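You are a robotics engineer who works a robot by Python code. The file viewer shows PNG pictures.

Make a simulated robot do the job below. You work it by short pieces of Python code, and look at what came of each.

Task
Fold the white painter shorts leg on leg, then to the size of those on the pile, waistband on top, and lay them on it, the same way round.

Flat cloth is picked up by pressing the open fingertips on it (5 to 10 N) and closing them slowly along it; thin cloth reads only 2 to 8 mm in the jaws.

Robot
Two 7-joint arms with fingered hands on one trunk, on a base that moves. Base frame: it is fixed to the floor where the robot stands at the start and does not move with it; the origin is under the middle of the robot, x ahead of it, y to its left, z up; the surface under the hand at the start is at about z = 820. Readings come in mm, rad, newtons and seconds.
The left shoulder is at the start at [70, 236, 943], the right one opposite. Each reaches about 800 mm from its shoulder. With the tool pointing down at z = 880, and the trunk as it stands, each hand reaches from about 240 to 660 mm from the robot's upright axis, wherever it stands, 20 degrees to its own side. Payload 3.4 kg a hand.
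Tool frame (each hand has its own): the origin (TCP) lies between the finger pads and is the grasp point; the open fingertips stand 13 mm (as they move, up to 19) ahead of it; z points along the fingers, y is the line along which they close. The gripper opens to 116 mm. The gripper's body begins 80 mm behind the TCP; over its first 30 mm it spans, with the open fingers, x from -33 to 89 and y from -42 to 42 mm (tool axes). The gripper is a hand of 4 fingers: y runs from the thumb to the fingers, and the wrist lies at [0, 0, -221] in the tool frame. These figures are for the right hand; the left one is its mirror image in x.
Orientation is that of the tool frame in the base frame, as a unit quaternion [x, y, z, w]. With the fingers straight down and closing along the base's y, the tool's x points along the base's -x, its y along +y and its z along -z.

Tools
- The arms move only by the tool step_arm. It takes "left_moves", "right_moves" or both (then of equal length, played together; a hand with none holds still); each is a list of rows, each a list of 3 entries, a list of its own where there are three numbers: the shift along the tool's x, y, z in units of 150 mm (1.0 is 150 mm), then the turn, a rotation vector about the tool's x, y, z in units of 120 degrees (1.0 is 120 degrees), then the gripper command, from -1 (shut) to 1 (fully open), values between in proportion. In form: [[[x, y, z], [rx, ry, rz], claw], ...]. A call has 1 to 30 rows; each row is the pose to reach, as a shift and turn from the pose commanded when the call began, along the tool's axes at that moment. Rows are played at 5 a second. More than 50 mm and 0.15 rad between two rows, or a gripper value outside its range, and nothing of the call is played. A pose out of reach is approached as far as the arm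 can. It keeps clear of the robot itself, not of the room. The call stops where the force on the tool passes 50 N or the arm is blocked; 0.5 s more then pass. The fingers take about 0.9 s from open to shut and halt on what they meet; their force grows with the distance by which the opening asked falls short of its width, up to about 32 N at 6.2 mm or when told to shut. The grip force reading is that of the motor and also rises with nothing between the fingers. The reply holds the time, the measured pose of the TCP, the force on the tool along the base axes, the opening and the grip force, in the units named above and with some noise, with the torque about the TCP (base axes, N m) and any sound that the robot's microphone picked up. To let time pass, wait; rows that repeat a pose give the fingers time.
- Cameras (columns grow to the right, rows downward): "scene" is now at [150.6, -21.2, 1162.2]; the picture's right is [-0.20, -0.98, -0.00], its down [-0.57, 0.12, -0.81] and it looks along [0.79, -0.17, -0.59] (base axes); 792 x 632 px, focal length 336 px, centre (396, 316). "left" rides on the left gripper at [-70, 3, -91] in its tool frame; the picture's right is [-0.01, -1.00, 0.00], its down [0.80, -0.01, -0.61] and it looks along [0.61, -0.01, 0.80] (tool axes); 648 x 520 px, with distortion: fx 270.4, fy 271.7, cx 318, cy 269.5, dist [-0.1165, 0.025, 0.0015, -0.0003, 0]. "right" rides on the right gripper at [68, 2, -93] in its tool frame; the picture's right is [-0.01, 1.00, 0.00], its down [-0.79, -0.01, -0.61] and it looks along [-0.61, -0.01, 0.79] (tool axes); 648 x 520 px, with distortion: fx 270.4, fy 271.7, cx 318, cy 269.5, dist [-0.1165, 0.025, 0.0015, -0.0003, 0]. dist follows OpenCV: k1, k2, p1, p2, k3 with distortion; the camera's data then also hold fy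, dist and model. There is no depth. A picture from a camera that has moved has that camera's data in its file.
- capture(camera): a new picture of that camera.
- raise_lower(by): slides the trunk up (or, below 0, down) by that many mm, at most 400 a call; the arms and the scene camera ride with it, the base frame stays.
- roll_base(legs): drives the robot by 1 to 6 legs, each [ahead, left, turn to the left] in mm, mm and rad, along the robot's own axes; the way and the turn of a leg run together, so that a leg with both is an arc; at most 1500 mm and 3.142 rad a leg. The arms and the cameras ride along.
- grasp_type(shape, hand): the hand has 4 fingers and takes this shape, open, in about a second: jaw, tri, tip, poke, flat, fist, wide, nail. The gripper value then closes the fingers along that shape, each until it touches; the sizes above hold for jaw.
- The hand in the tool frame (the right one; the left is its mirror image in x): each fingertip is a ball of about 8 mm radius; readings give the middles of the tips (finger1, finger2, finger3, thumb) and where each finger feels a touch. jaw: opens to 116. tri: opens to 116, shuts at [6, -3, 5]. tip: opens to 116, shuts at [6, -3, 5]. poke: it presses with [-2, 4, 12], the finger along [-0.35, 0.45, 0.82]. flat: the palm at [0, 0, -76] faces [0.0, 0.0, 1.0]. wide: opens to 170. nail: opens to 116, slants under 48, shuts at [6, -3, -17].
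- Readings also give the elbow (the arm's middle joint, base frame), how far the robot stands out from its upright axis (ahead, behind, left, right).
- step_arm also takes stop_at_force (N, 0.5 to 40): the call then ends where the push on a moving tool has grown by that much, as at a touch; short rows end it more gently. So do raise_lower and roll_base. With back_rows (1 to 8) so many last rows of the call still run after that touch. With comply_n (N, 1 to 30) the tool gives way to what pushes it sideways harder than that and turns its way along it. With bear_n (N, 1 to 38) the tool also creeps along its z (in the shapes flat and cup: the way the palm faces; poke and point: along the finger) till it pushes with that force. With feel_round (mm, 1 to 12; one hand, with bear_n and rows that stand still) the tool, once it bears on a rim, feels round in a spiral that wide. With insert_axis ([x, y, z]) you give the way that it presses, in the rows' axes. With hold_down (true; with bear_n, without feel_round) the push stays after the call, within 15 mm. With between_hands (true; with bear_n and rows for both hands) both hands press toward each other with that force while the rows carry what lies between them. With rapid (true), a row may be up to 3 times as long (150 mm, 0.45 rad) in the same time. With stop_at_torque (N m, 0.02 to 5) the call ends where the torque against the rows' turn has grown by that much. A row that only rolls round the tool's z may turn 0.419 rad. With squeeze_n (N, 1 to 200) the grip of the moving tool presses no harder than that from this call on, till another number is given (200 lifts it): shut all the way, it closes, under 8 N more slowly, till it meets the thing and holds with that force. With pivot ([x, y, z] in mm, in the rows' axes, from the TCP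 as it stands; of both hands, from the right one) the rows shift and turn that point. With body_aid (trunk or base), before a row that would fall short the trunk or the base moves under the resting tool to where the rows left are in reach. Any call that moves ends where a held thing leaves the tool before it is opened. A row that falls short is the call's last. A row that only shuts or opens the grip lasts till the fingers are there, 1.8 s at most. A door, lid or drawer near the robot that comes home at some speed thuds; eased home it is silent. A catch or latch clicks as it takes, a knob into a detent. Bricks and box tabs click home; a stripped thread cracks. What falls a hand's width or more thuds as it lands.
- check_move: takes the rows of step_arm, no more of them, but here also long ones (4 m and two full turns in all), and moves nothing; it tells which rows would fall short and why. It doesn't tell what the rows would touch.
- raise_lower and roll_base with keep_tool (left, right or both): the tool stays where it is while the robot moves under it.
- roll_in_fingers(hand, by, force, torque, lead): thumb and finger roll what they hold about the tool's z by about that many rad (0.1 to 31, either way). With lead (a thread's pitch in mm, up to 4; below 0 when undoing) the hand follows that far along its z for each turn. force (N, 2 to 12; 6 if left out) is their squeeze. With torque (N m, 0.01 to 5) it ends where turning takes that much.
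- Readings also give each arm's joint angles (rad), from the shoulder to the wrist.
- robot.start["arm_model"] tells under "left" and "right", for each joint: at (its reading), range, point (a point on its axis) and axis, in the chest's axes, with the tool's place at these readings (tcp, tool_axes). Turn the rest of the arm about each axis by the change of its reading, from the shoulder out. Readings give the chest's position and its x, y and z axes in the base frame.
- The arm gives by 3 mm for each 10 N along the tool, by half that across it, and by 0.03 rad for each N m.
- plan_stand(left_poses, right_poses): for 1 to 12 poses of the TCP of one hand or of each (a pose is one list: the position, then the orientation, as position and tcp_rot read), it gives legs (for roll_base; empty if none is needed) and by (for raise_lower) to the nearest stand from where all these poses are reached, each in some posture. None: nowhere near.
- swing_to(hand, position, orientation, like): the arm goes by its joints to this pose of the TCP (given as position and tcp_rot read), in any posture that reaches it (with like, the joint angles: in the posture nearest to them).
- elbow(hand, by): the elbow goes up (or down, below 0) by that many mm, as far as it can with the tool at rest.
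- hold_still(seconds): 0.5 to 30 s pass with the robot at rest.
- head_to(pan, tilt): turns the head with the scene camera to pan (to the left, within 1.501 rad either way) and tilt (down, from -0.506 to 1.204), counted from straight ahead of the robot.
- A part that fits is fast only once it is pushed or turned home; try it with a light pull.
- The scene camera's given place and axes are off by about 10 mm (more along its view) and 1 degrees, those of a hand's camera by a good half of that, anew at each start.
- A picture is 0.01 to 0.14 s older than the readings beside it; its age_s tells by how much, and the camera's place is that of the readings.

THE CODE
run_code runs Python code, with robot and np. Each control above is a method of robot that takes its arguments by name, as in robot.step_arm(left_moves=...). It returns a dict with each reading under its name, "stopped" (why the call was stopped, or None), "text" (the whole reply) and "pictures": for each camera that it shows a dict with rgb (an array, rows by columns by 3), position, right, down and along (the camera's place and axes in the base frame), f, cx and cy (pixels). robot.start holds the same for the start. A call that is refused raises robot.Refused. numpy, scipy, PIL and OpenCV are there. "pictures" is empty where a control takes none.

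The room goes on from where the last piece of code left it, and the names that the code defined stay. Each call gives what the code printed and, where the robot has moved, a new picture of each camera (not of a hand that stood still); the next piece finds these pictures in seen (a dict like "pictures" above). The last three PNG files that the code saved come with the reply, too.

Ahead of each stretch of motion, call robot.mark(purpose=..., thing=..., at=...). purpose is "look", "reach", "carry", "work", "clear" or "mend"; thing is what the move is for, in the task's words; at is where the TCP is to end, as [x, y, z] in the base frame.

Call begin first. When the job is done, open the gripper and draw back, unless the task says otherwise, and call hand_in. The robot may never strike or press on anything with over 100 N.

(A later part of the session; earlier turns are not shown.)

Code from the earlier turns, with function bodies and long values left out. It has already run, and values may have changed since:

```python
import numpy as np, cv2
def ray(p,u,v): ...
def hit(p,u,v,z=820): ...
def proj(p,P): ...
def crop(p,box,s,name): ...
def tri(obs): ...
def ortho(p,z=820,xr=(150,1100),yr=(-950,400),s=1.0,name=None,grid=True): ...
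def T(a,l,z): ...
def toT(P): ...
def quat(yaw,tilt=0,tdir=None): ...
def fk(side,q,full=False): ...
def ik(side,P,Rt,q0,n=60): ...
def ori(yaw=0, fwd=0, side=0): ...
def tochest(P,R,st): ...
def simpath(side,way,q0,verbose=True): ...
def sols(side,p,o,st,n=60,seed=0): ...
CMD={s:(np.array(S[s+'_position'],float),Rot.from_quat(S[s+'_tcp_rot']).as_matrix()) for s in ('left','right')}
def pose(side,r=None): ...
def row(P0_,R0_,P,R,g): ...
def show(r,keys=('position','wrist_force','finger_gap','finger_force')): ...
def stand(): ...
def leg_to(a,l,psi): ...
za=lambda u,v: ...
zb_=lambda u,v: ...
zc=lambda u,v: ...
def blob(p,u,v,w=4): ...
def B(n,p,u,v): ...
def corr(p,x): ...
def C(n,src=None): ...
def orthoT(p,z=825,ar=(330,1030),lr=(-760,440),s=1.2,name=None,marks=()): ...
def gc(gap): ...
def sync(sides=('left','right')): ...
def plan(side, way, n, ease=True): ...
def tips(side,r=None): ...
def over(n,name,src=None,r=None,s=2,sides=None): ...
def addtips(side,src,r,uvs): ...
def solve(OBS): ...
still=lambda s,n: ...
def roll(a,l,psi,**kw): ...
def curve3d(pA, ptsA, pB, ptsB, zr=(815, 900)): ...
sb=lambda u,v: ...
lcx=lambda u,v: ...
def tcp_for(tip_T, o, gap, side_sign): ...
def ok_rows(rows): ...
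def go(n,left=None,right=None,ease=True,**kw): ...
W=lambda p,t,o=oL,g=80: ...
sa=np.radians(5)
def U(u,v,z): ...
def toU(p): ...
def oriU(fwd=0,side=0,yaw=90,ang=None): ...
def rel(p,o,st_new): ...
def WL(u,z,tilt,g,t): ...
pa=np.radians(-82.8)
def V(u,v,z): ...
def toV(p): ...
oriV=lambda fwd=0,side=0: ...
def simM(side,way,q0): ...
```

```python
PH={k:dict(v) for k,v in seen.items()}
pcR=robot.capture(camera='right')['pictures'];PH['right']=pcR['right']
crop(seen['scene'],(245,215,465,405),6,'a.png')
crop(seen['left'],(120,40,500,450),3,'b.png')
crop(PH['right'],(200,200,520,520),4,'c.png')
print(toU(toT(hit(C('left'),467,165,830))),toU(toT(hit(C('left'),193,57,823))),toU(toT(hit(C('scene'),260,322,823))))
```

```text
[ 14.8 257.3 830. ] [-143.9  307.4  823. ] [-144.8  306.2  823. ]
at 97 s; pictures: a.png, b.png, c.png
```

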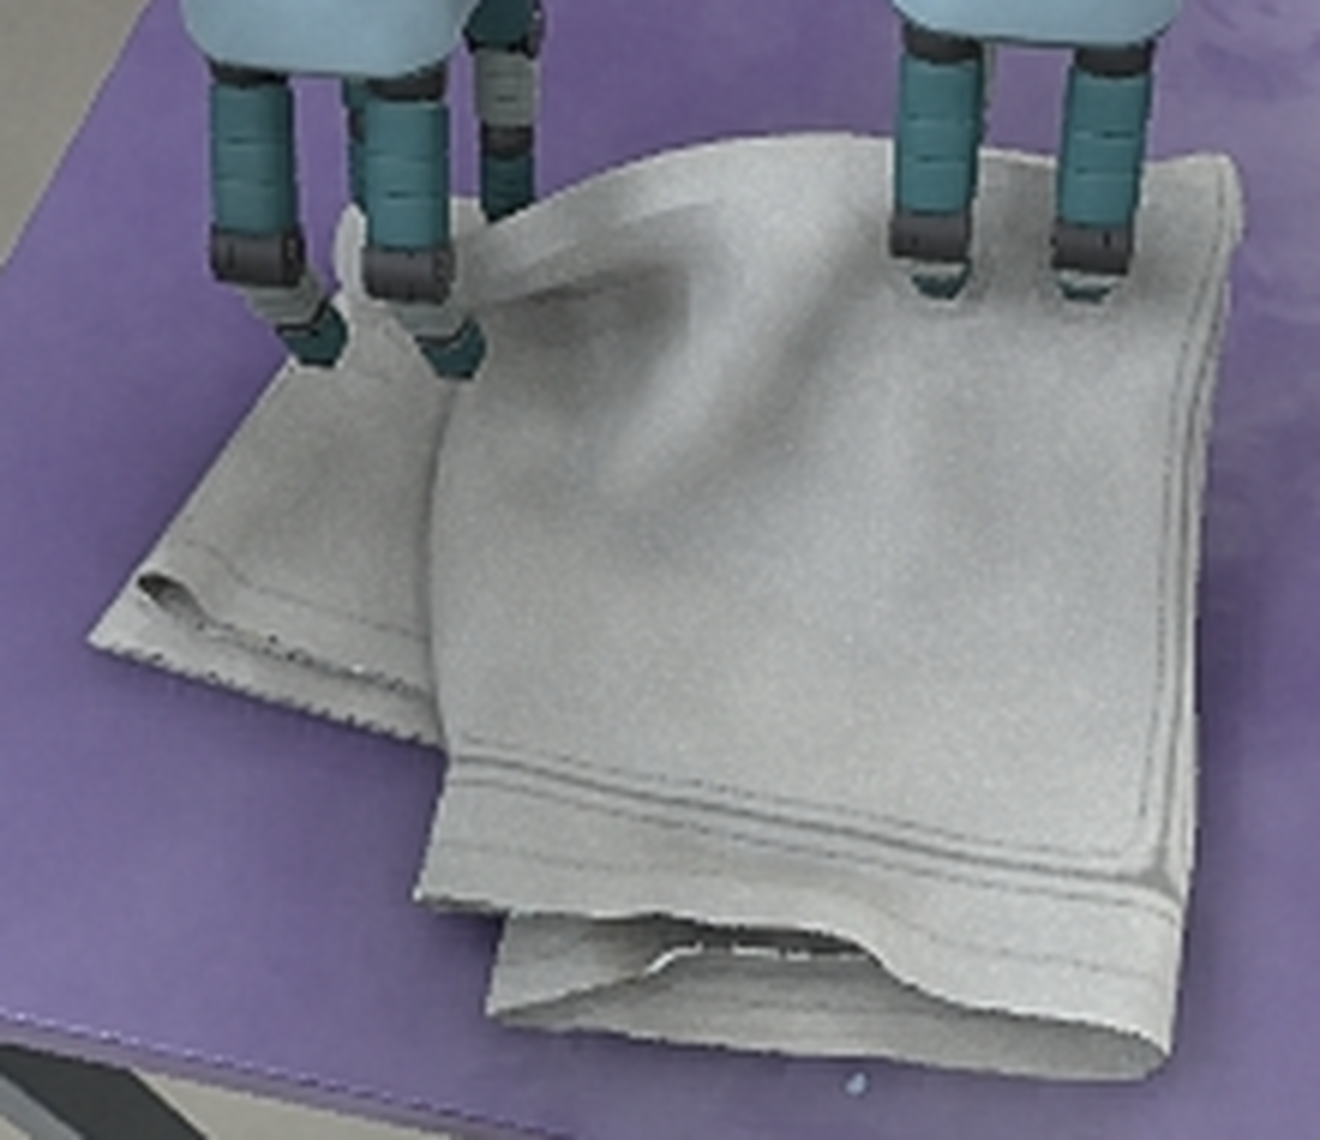

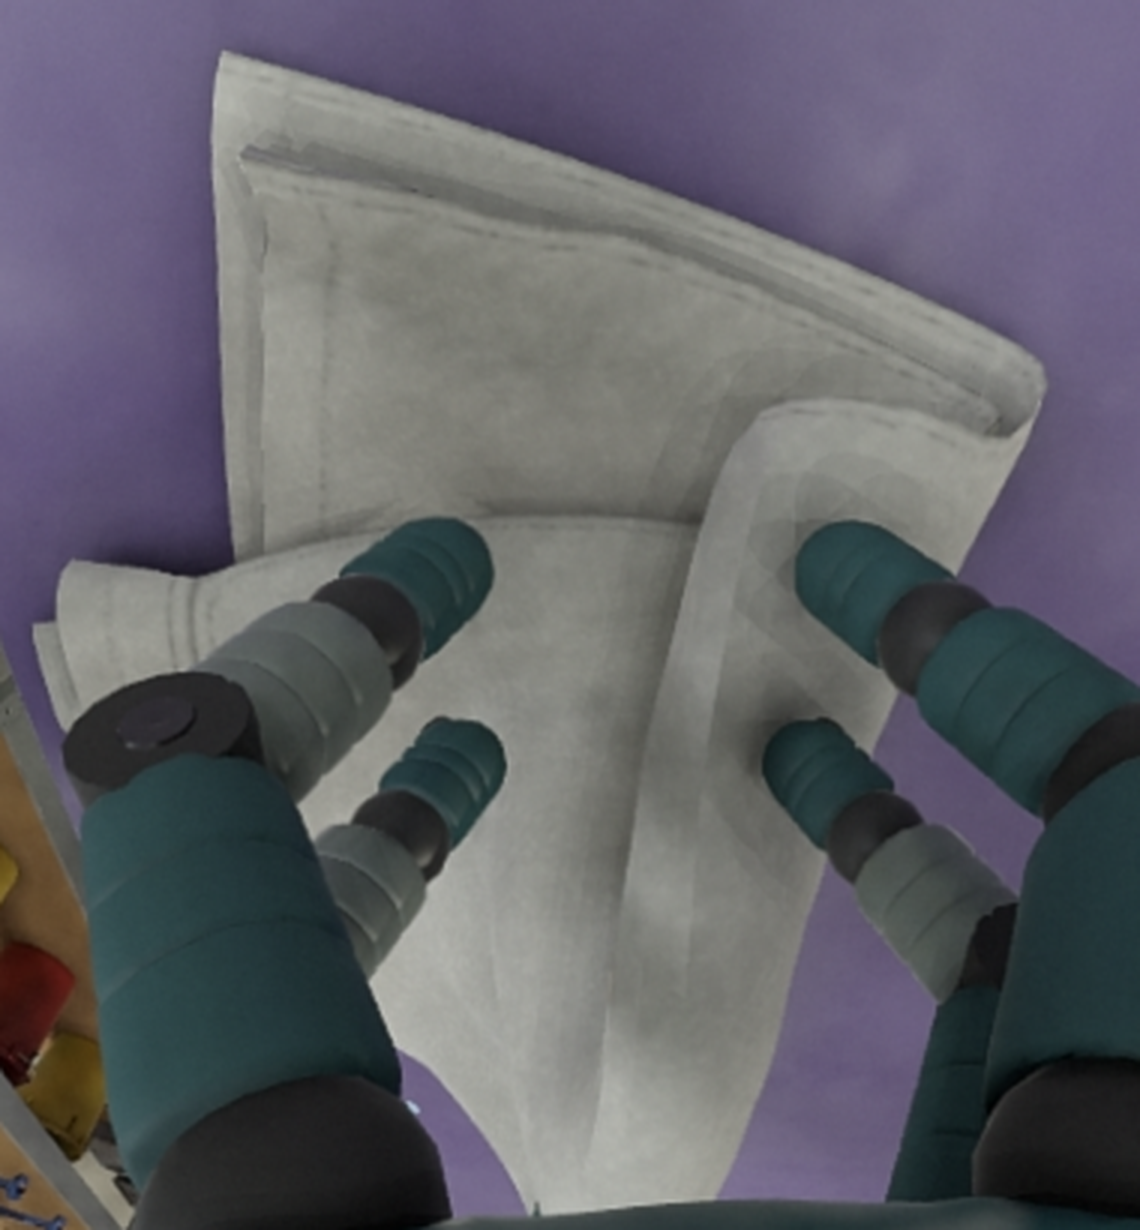

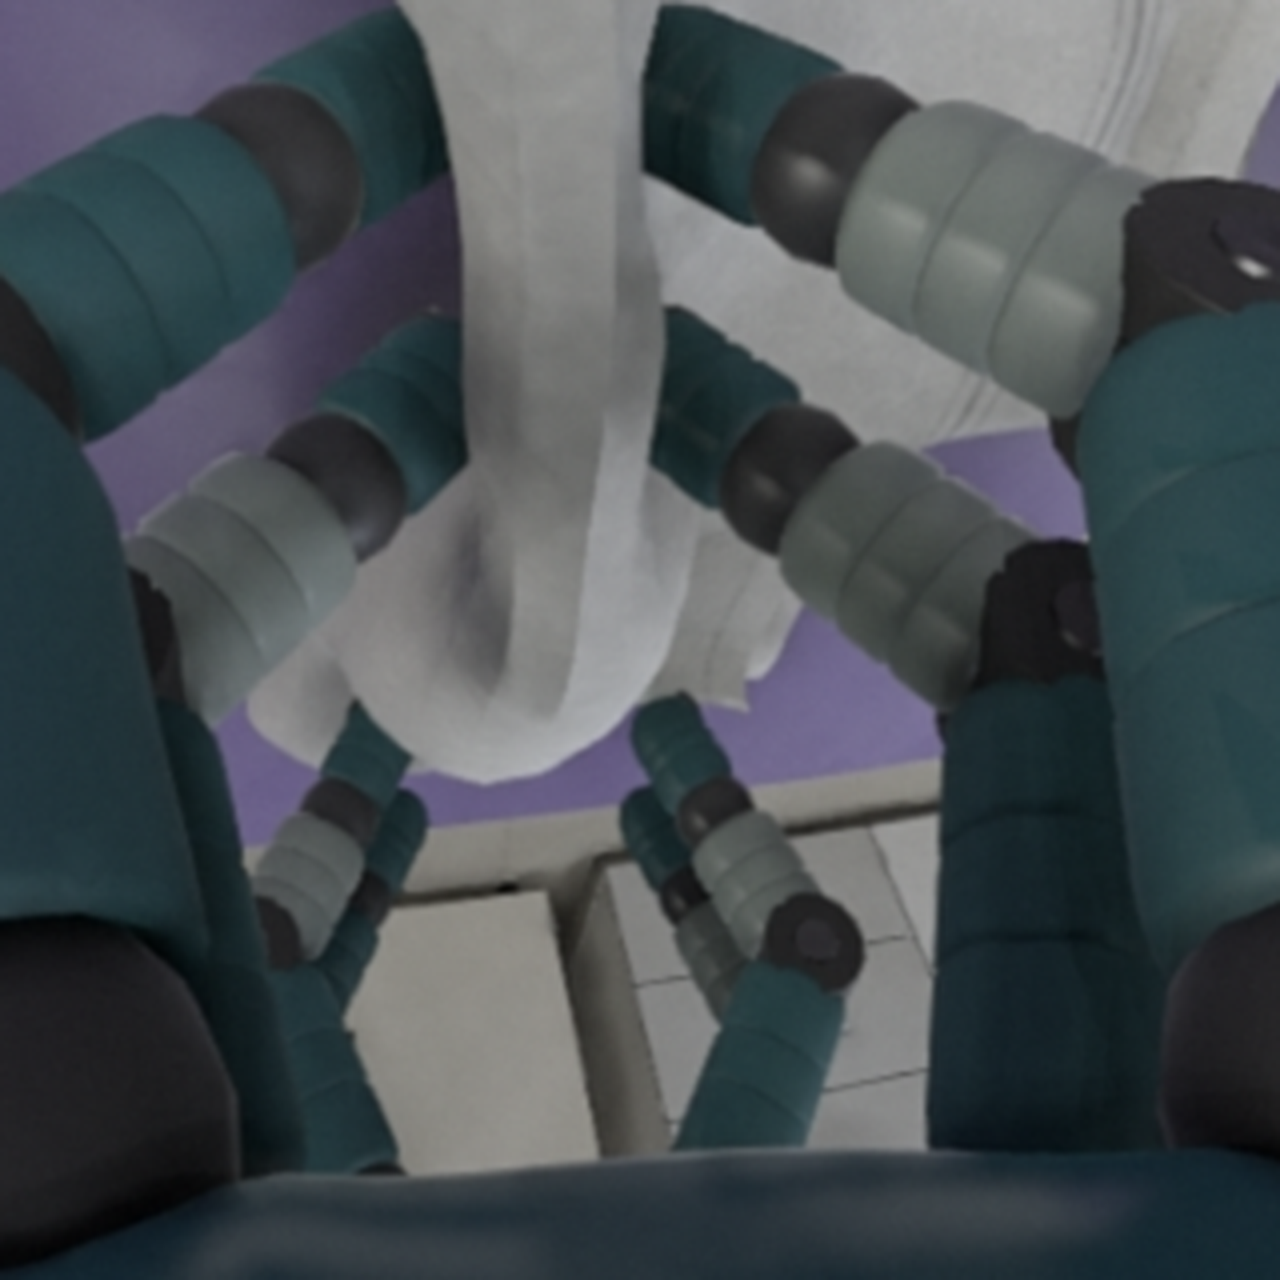

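```python
sa_=lambda u,v:(245+u/6-.42,215+v/6-.42)
# crest's lower (front) edge as the head sees it, and the top silhouette
under=[sa_(*p) for p in [(400,330),(490,305),(560,285),(640,265),(690,262)]]
top=[sa_(*p) for p in [(440,250),(480,228),(550,195),(630,162),(720,140),(820,132),(890,138)]]
crestL=[(120+u/3-.33,40+v/3-.33) for u,v in [(755,420),(715,490),(690,580),(660,700),(635,820),(615,940)]]
print('crest vs under');[print(toU(p),d) for p,d in curve3d(C('left'),crestL,C('scene'),under,zr=(825,940))]
print('crest vs top');[print(toU(p),d) for p,d in curve3d(C('left'),[(u+14,v) for u,v in crestL],C('scene'),top,zr=(825,940))]
print('far corner',toU(toT(tri([(C('scene'),*sa_(345,210)),(C('left'),462,172),(C('right',PH),200+255/4,200+725/4)])[0])))
for z in (840,855,870): print(z,[toU(toT(hit(C('left'),120+u/3,40+v/3,z))) for u,v in [(965,575),(880,740),(820,890),(775,1050)]])
print([toU(t) for t in tips('left')])
```

```text
crest vs under
[-38.1 245.  834. ] 2.8
[-44.6 236.1 849. ] 0.0
[-47.5 222.5 859.5] 0.0
[-50.7 204.5 873. ] 0.1
[-53.  185.4 885.5] 0.1
[-54.4 165.3 898. ] 0.2
crest vs top
[-30.7 247.7 840.5] 13.9
[-37.2 239.  854.5] 11.2
[-40.2 228.4 869. ] 6.1
[-43.3 216.  887. ] 0.1
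[-45.3 202.  900.5] 0.0
[-46.3 186.7 912.5] 0.2
far corner [  7.5 261.3 843.2]
840 [array([  8., 219., 840.]), array([5.000e-01, 1.744e+02, 8.400e+02]), array([ -3.5, 119.8, 840. ]), array([ -2.3,  34.6, 840. ])]
855 [array([  2.8, 226.5, 855. ]), array([ -4.1, 186.3, 855. ]), array([ -7.6, 137. , 855. ]), array([ -6.6,  60.3, 855. ])]
870 [array([ -2.5, 234. , 870. ]), array([ -8.6, 198.2, 870. ]), array([-11.7, 154.2, 870. ]), array([-10.8,  86. , 870. ])]
[array([-81.4, 239. , 895. ]), array([-82.1, 201. , 894.5]), array([-23.5, 200.9, 885.5]), array([-22.7, 239. , 885.8])]
at 97 s; pictures: none, as the robot has not moved
```

```python
r=go(8,left=[(U(-33,214,897),oriU(-6,-20),64,.5),(U(-31,202,869),oriU(-4,-30),64,1)])
print([toU(t) for t in tips('left')])
```

```text
t 99.9 stopped: None | base [164.2, -18.1, -0.178] chest z 1144.0
  left T [638.6 236.1 866.1] F [1.0, -2.7, -1.0] gap 65.0 grip 0.1 q [ 1.52  0.92 -1.75  1.59 -1.11  1.12  0.48]
  right T [634.   89.8 922.2] F [-2.4, -0.5, -7.0] gap 19.5 grip 20.0 q [ 1.58  0.11 -1.59  1.23  1.71 -1.63 -2.02]
[array([-72.5, 218.4, 855. ]), array([-71.7, 185.3, 874.1]), array([  7.7, 182.2, 868.8]), array([  8. , 215.5, 849.8])]
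at 100 s; pictures: scene, left
```

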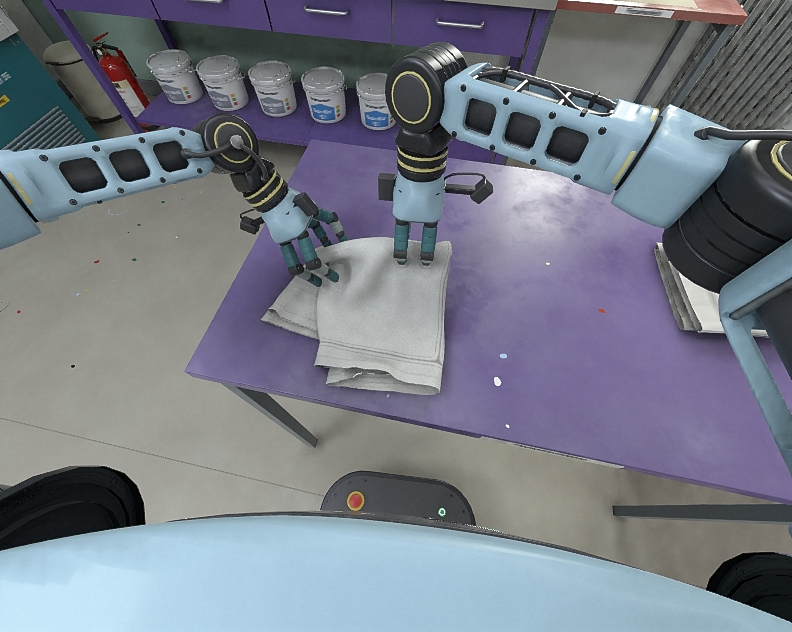

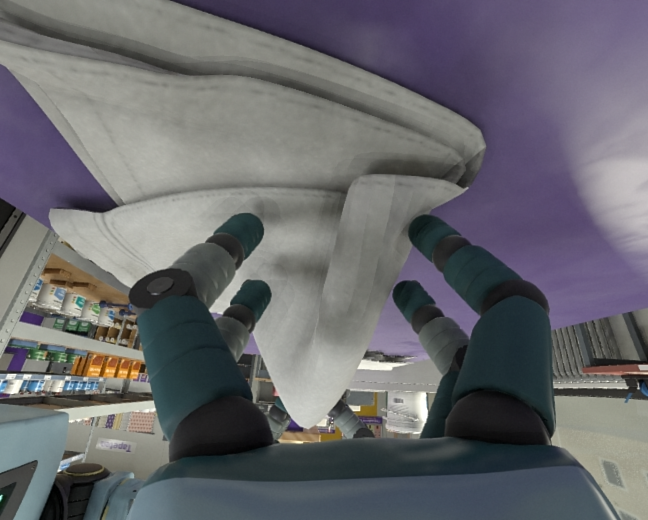

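```python
PI={k:dict(v) for k,v in seen.items()}
crop(seen['left'],(200,110,520,440),4,'a.png')
crop(seen['scene'],(255,200,395,330),8,'b.png')
PI['right']=robot.capture(camera='right')['pictures']['right'];crop(PI['right'],(240,300,440,480),6,'c.png')
print('crest corner',toU(toT(tri([(C('left'),360,176),(C('left',PH),374,176)])[0])))
for p,d in curve3d(C('left'),[(349,190),(340,225),(330,265),(321,300)],C('left',PH),crestL,zr=(825,940)):print(toU(p),d)
```

```text
crest corner [-32.4 253.8 854. ]
[-29.9 251.1 857. ] 18.8
[-32.5 256.6 873.5] 17.2
[-34.6 260.7 887. ] 15.7
[-36.  264.3 896.5] 14.3
at 100 s; pictures: a.png, b.png, c.png
```

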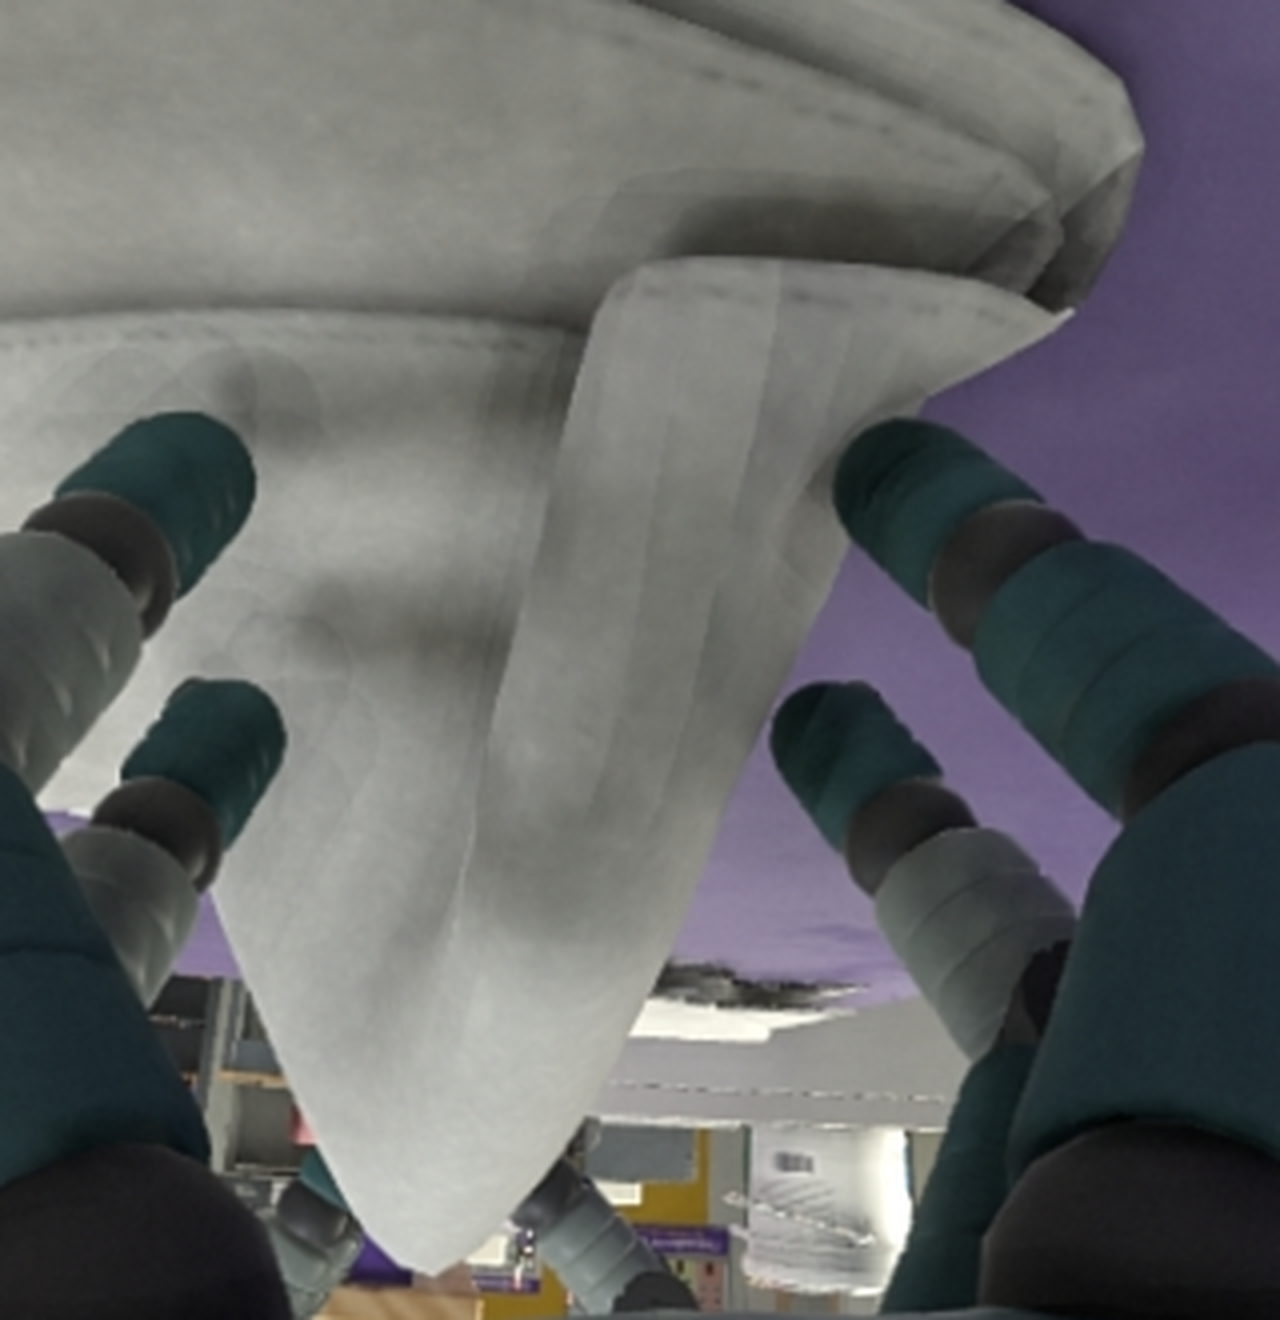

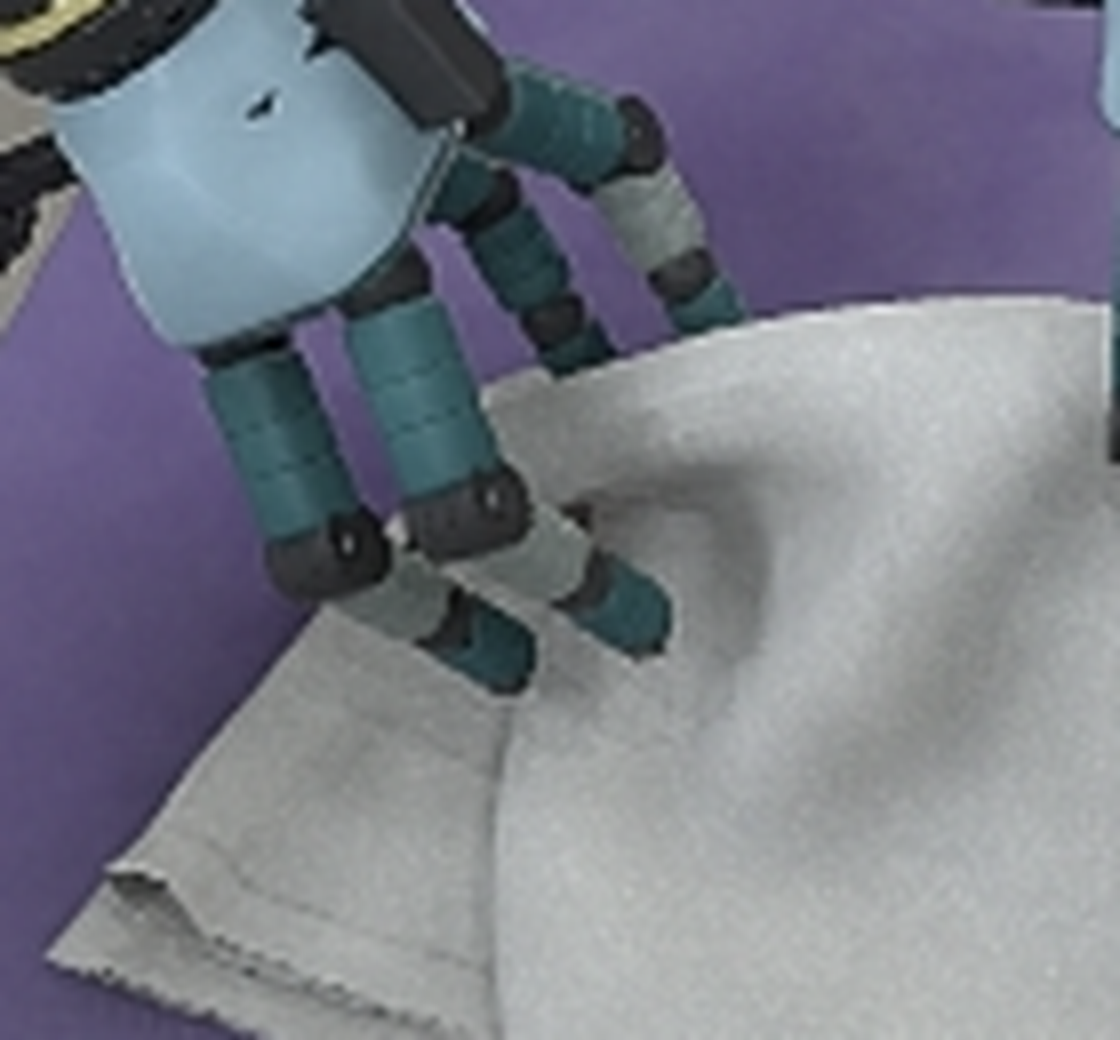

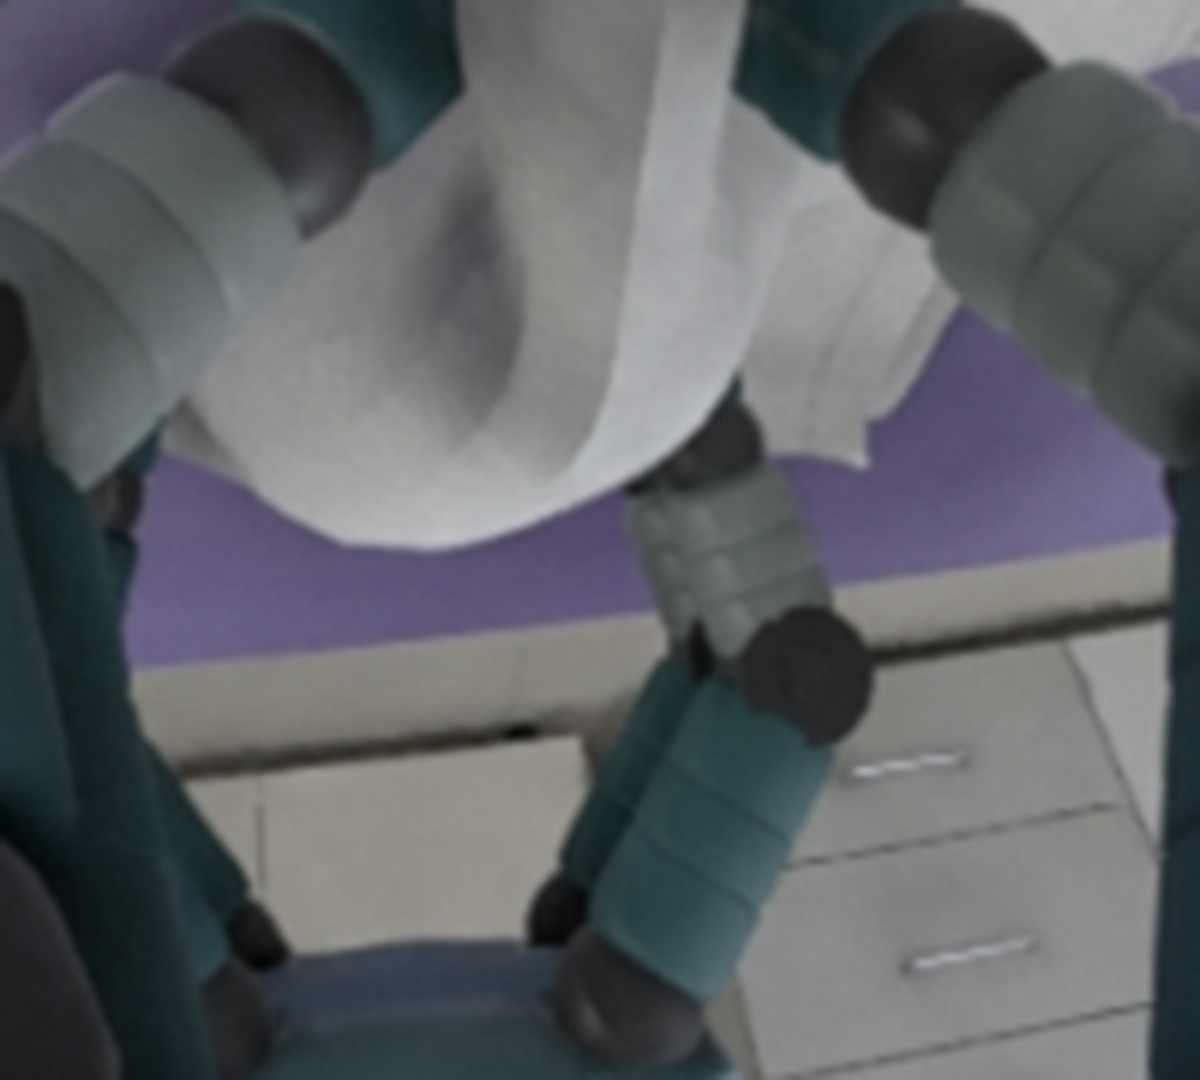

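```python
r=go(8,left=[(U(-28,199,864),oriU(-3,-30),50,.3),(U(-20,199,863.5),oriU(-2,-30),0,1)],hold=2,ease=False,squeeze_n=26)
print(r['left_fingertips'],r['right_fingertips'])
```

```text
t 102.2 stopped: None | base [164.2, -18.1, -0.178] chest z 1139.5
  left T [649.4 233.6 860.7] F [-0.2, -3.1, -0.9] gap 19.5 grip 26.1 q [ 1.56  0.9  -1.81  1.58 -1.1   1.06  0.49]
  right T [634.   89.9 922.1] F [-2.2, -0.1, -7.2] gap 19.5 grip 20.3 q [ 1.61  0.11 -1.62  1.23  1.75 -1.62 -2.02]
[[-19.0, 7.6, 0.4], [18.7, 8.8, 1.3], [19.2, -11.3, 2.2], [-18.6, -14.4, 1.9]] [[18.4, 10.0, 2.0], [-19.2, 12.6, 2.1], [-19.4, -12.1, 2.7], [17.9, -14.8, 2.8]]
at 102 s; pictures: scene, left
```

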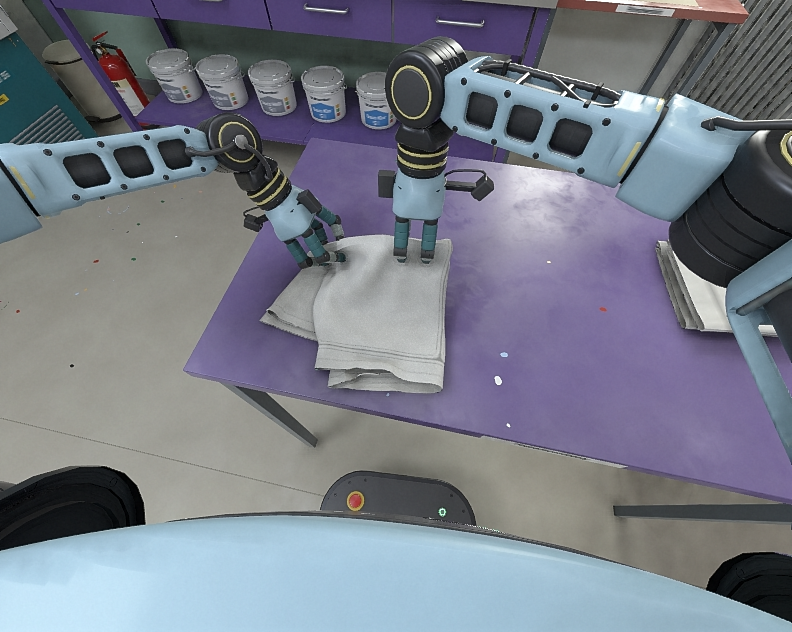

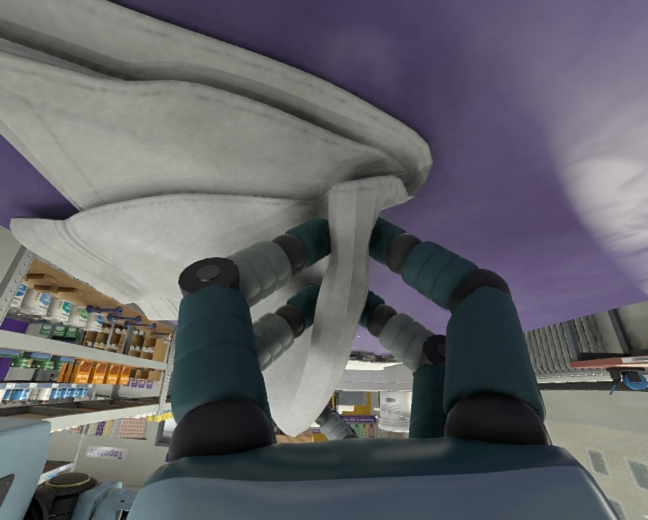

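```python
robot.mark(purpose='carry',thing='folded white painter shorts',at=list(T(*V(-35,140,868))))
r=go(14,left=[(U(-38,216,905),oriU(-7,-12),0,.25),(U(-58,219,950),oriU(-10,0),0,.45),(U(-95,219,1010),oriU(-13),0,.72),(U(-135,219,1060),oriU(-16),0,1)],
 right=[(U(-50,58,930),oriU(-9),0,.25),(U(-58,58,952),oriU(-10),0,.45),(U(-95,58,1010),oriU(-13),0,.72),(U(-135,58,1060),oriU(-16),0,1)],squeeze_n=26)
print(r['left_fingertips'],r['right_fingertips'])
```

```text
t 106.3 stopped: None | base [164.2, -18.1, -0.178] chest z 1143.8
  left T [ 534.1  243.6 1058. ] F [0.8, -2.0, -2.4] gap 17.8 grip 26.3 q [ 2.05  0.82 -1.75  1.81 -0.98  1.82  1.02]
  right T [ 547.7   82.9 1055.2] F [-1.7, -0.3, -7.8] gap 18.2 grip 26.6 q [ 1.79  0.18 -1.45  1.44  2.05 -1.82 -1.78]
[[-18.7, 8.1, 0.9], [18.5, 8.9, 2.5], [19.2, -9.6, 2.5], [-19.3, -13.3, 1.3]] [[18.4, 10.0, 2.0], [-19.0, 12.7, 3.3], [-19.4, -12.1, 2.7], [18.0, -12.8, 1.1]]
at 106 s; pictures: scene, right, left
```

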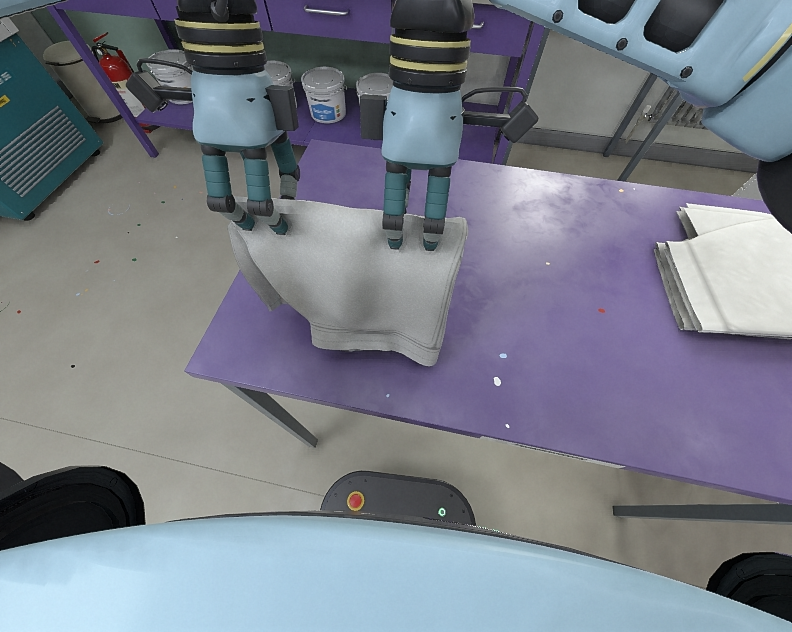

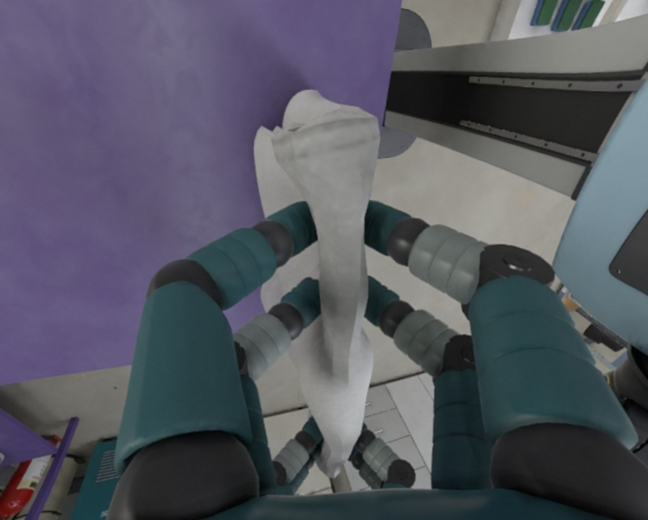

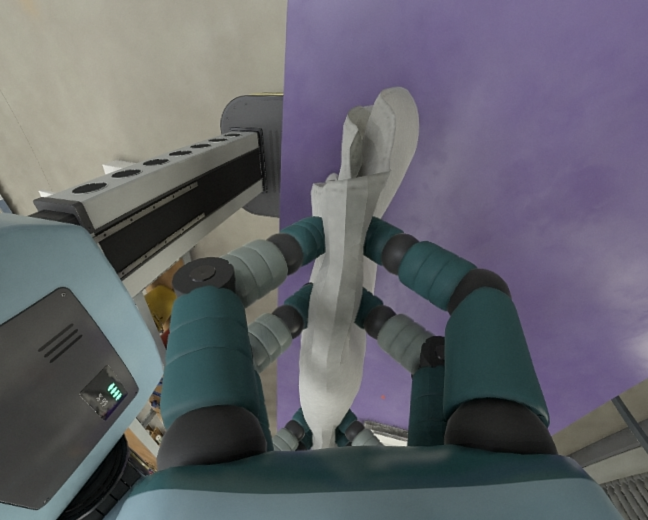

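```python
PJ={k:dict(v) for k,v in seen.items()}
crop(seen['scene'],(210,180,490,390),5,'a.png')
crop(seen['left'],(280,70,440,260),6,'b.png')
crop(seen['right'],(230,70,410,260),6,'c.png')
print('band inner',toU(toT(tri([(C('scene'),432,366),(C('right'),305,92)])[0])))
print('fold inner end',toU(toT(tri([(C('scene'),465,218),(C('right'),275,140)])[0])))
s3=(358,-325,-36)
def layway(v):
    return [(V(-295,v,1100),oriV(-28)),(V(-228,v,1040),oriV(-25)),(V(-160,v,975),oriV(-20)),(V(-95,v,912),oriV(-14)),(V(-40,v,868),oriV(-8)),(V(25,v,880),oriV(20))]
a={}
for side,v in (('right',57),('left',218)):
    a[side+'_moves']=[row(*CMD[side],T(*rel(p,R,s3)[0]),rel(p,R,s3)[1],-1) for p,R in layway(v)]
    print(side,rel(*layway(v)[0],s3)[0])
print(robot.check_move(**a)['text'])
```

```text
band inner [-184.6    9.4  807.4]
fold inner end [-114.4    6.1 1064. ]
right [ 439.2  224.2 1100. ]
left [ 546.5  344.2 1100. ]
every row is in reach
left fingertips at the last pose, as now bent (base frame): [[803.0, -62.0, 872.0], [771.0, -83.0, 871.0], [780.0, -98.0, 877.0], [814.0, -79.0, 878.0]]
right fingertips at the last pose, as now bent (base frame): [[636.0, -171.0, 870.0], [667.0, -149.0, 869.0], [679.0, -168.0, 878.0], [648.0, -189.0, 878.0]]
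at 107 s; pictures: scene, a.png, b.png, c.png
```

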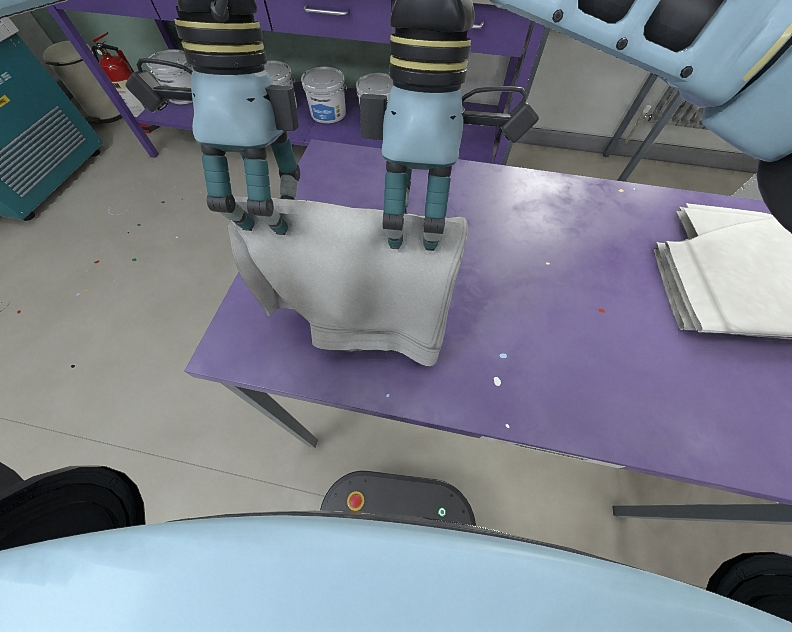

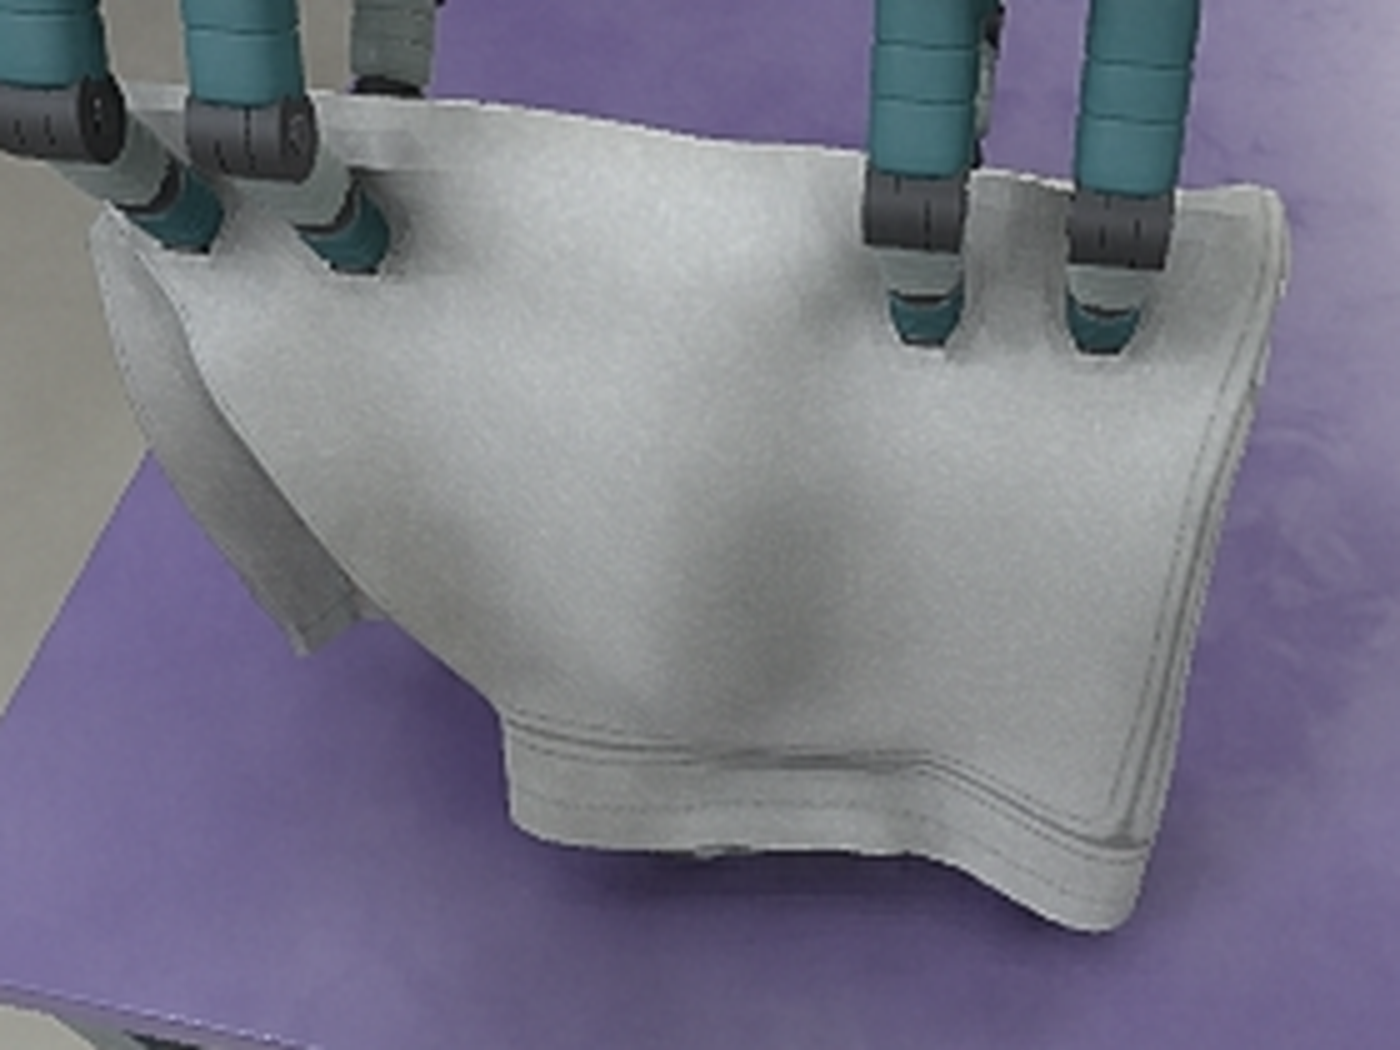

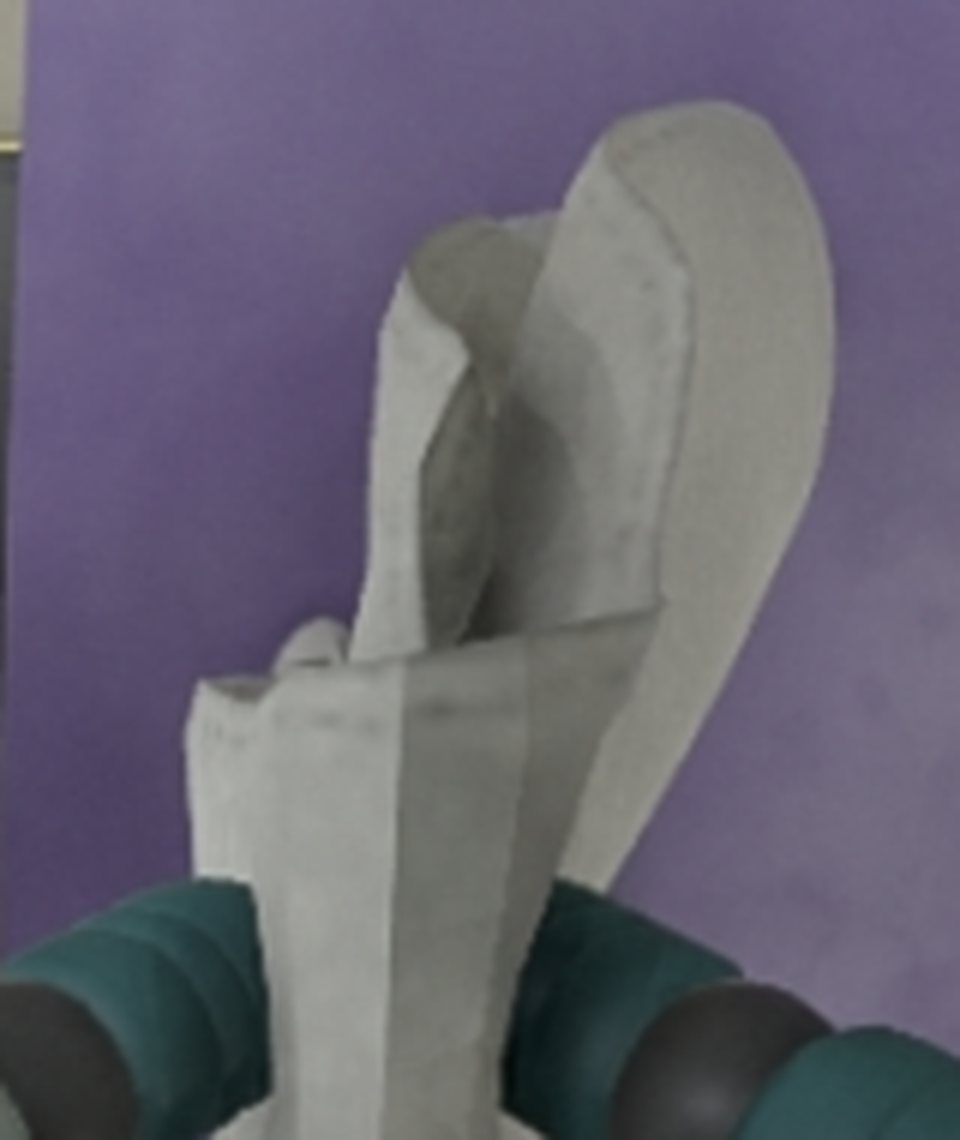

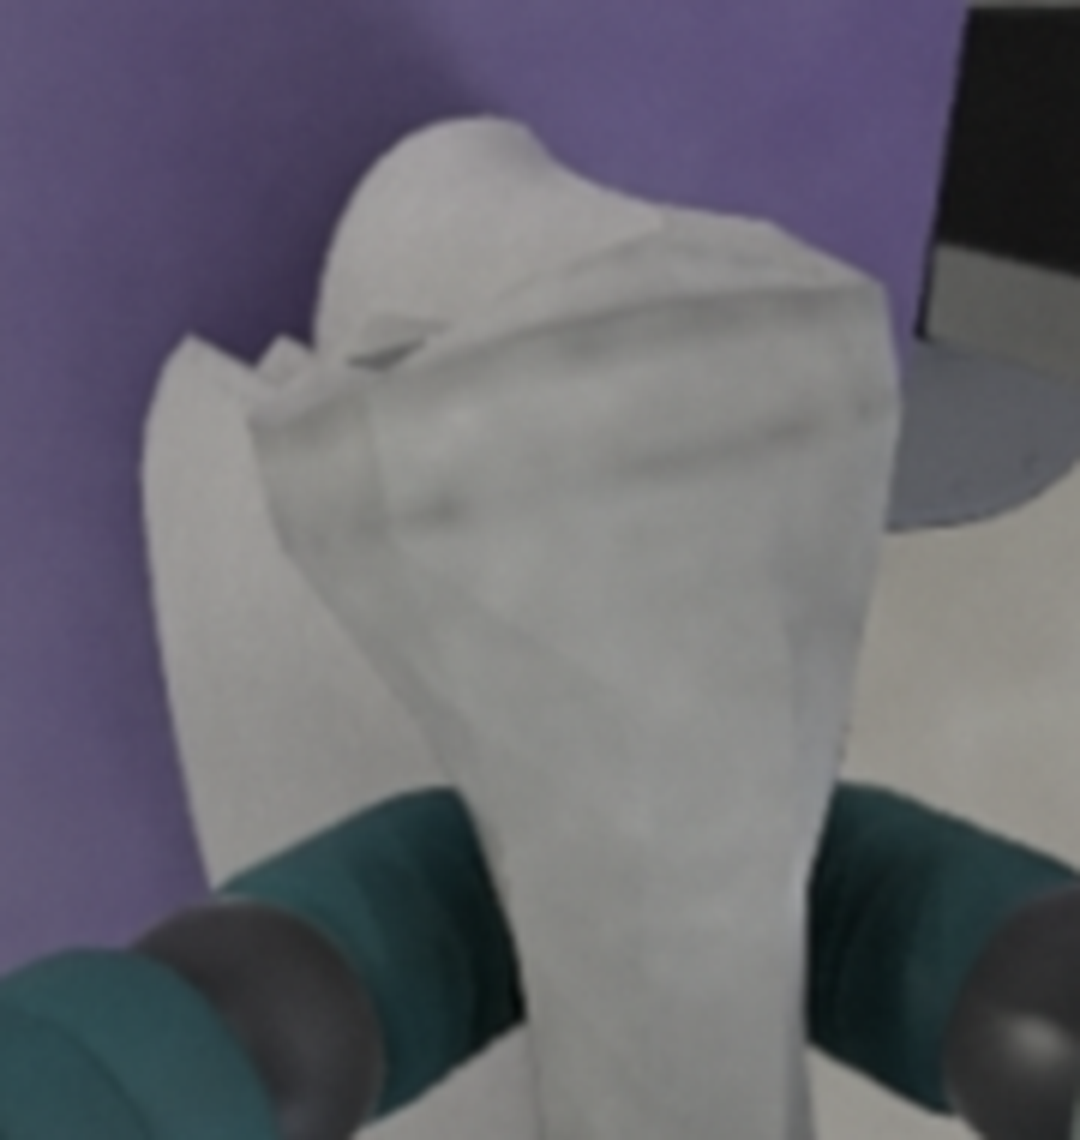

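```python
HALF=80.5
def pair(mid,ang,tilt,t,g=0):
    d=np.array([-np.sin(ang),np.cos(ang),0]);R=oriU(tilt,0,90,ang)
    return (np.array(mid)+HALF*d,R,g,t),(np.array(mid)-HALF*d,R,g,t)
m0=U(-135,138.5,1060);m1=rel(V(-275,137.5,1108),oriV(-26),s3)[0];a1=pa+np.radians(stand()[2]-s3[2])
print(m0,m1,np.degrees(a1))
ws=[]
for t,f,fz in [(.2,.06,.6),(.4,.28,.95),(.6,.54,1),(.8,.79,1),(1,1,1)]:
    m=m0+(m1-m0)*f;m[2]=m0[2]+(m1[2]-m0[2])*fz;ws.append(pair(m,sa+(a1-sa)*f,-16-10*f,t))
r=go(14,left=[w[0] for w in ws],right=[w[1] for w in ws])
if r: r=roll(*s3)
print(toV(toT(r['left_position'])),toV(toT(r['right_position'])))
```

```text
[ 541.44264539  163.20694041 1060.        ] [ 507.7  270.9 1108. ] -41.798648753328656
t 110.8 stopped: None | base [164.2, -18.1, -0.178] chest z 1142.5
  left T [ 561.8  331.3 1106. ] F [0.5, -2.2, -1.0] gap 17.4 grip 25.8 q [ 2.34  0.65 -2.11  1.56 -1.02  2.02 -0.08]
  right T [ 453.3  210.8 1103.1] F [0.8, -0.1, -4.5] gap 17.9 grip 26.9 q [ 1.94  0.01 -1.44  1.47  2.26 -1.42 -0.81]
t 114.3 stopped: None | base [263.3, -400.8, -0.884] chest z 1142.5
  left T [ 858.8 -345.7 1106. ] F [-0.8, -1.1, -1.8] gap 17.3 grip 25.9 q [ 2.33  0.65 -2.11  1.56 -1.02  2.02 -0.08]
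  right T [ 698.5 -366.3 1102.8] F [0.5, 0.0, -5.0] gap 17.9 grip 26.2 q [ 1.94  0.01 -1.44  1.47  2.26 -1.42 -0.81]
stand [ 359.2 -317.7  -35.4 1142.5]
[-285.1  219.3 1106. ] [-284.7   57.6 1102.8]
at 114 s; pictures: scene, right, left
```

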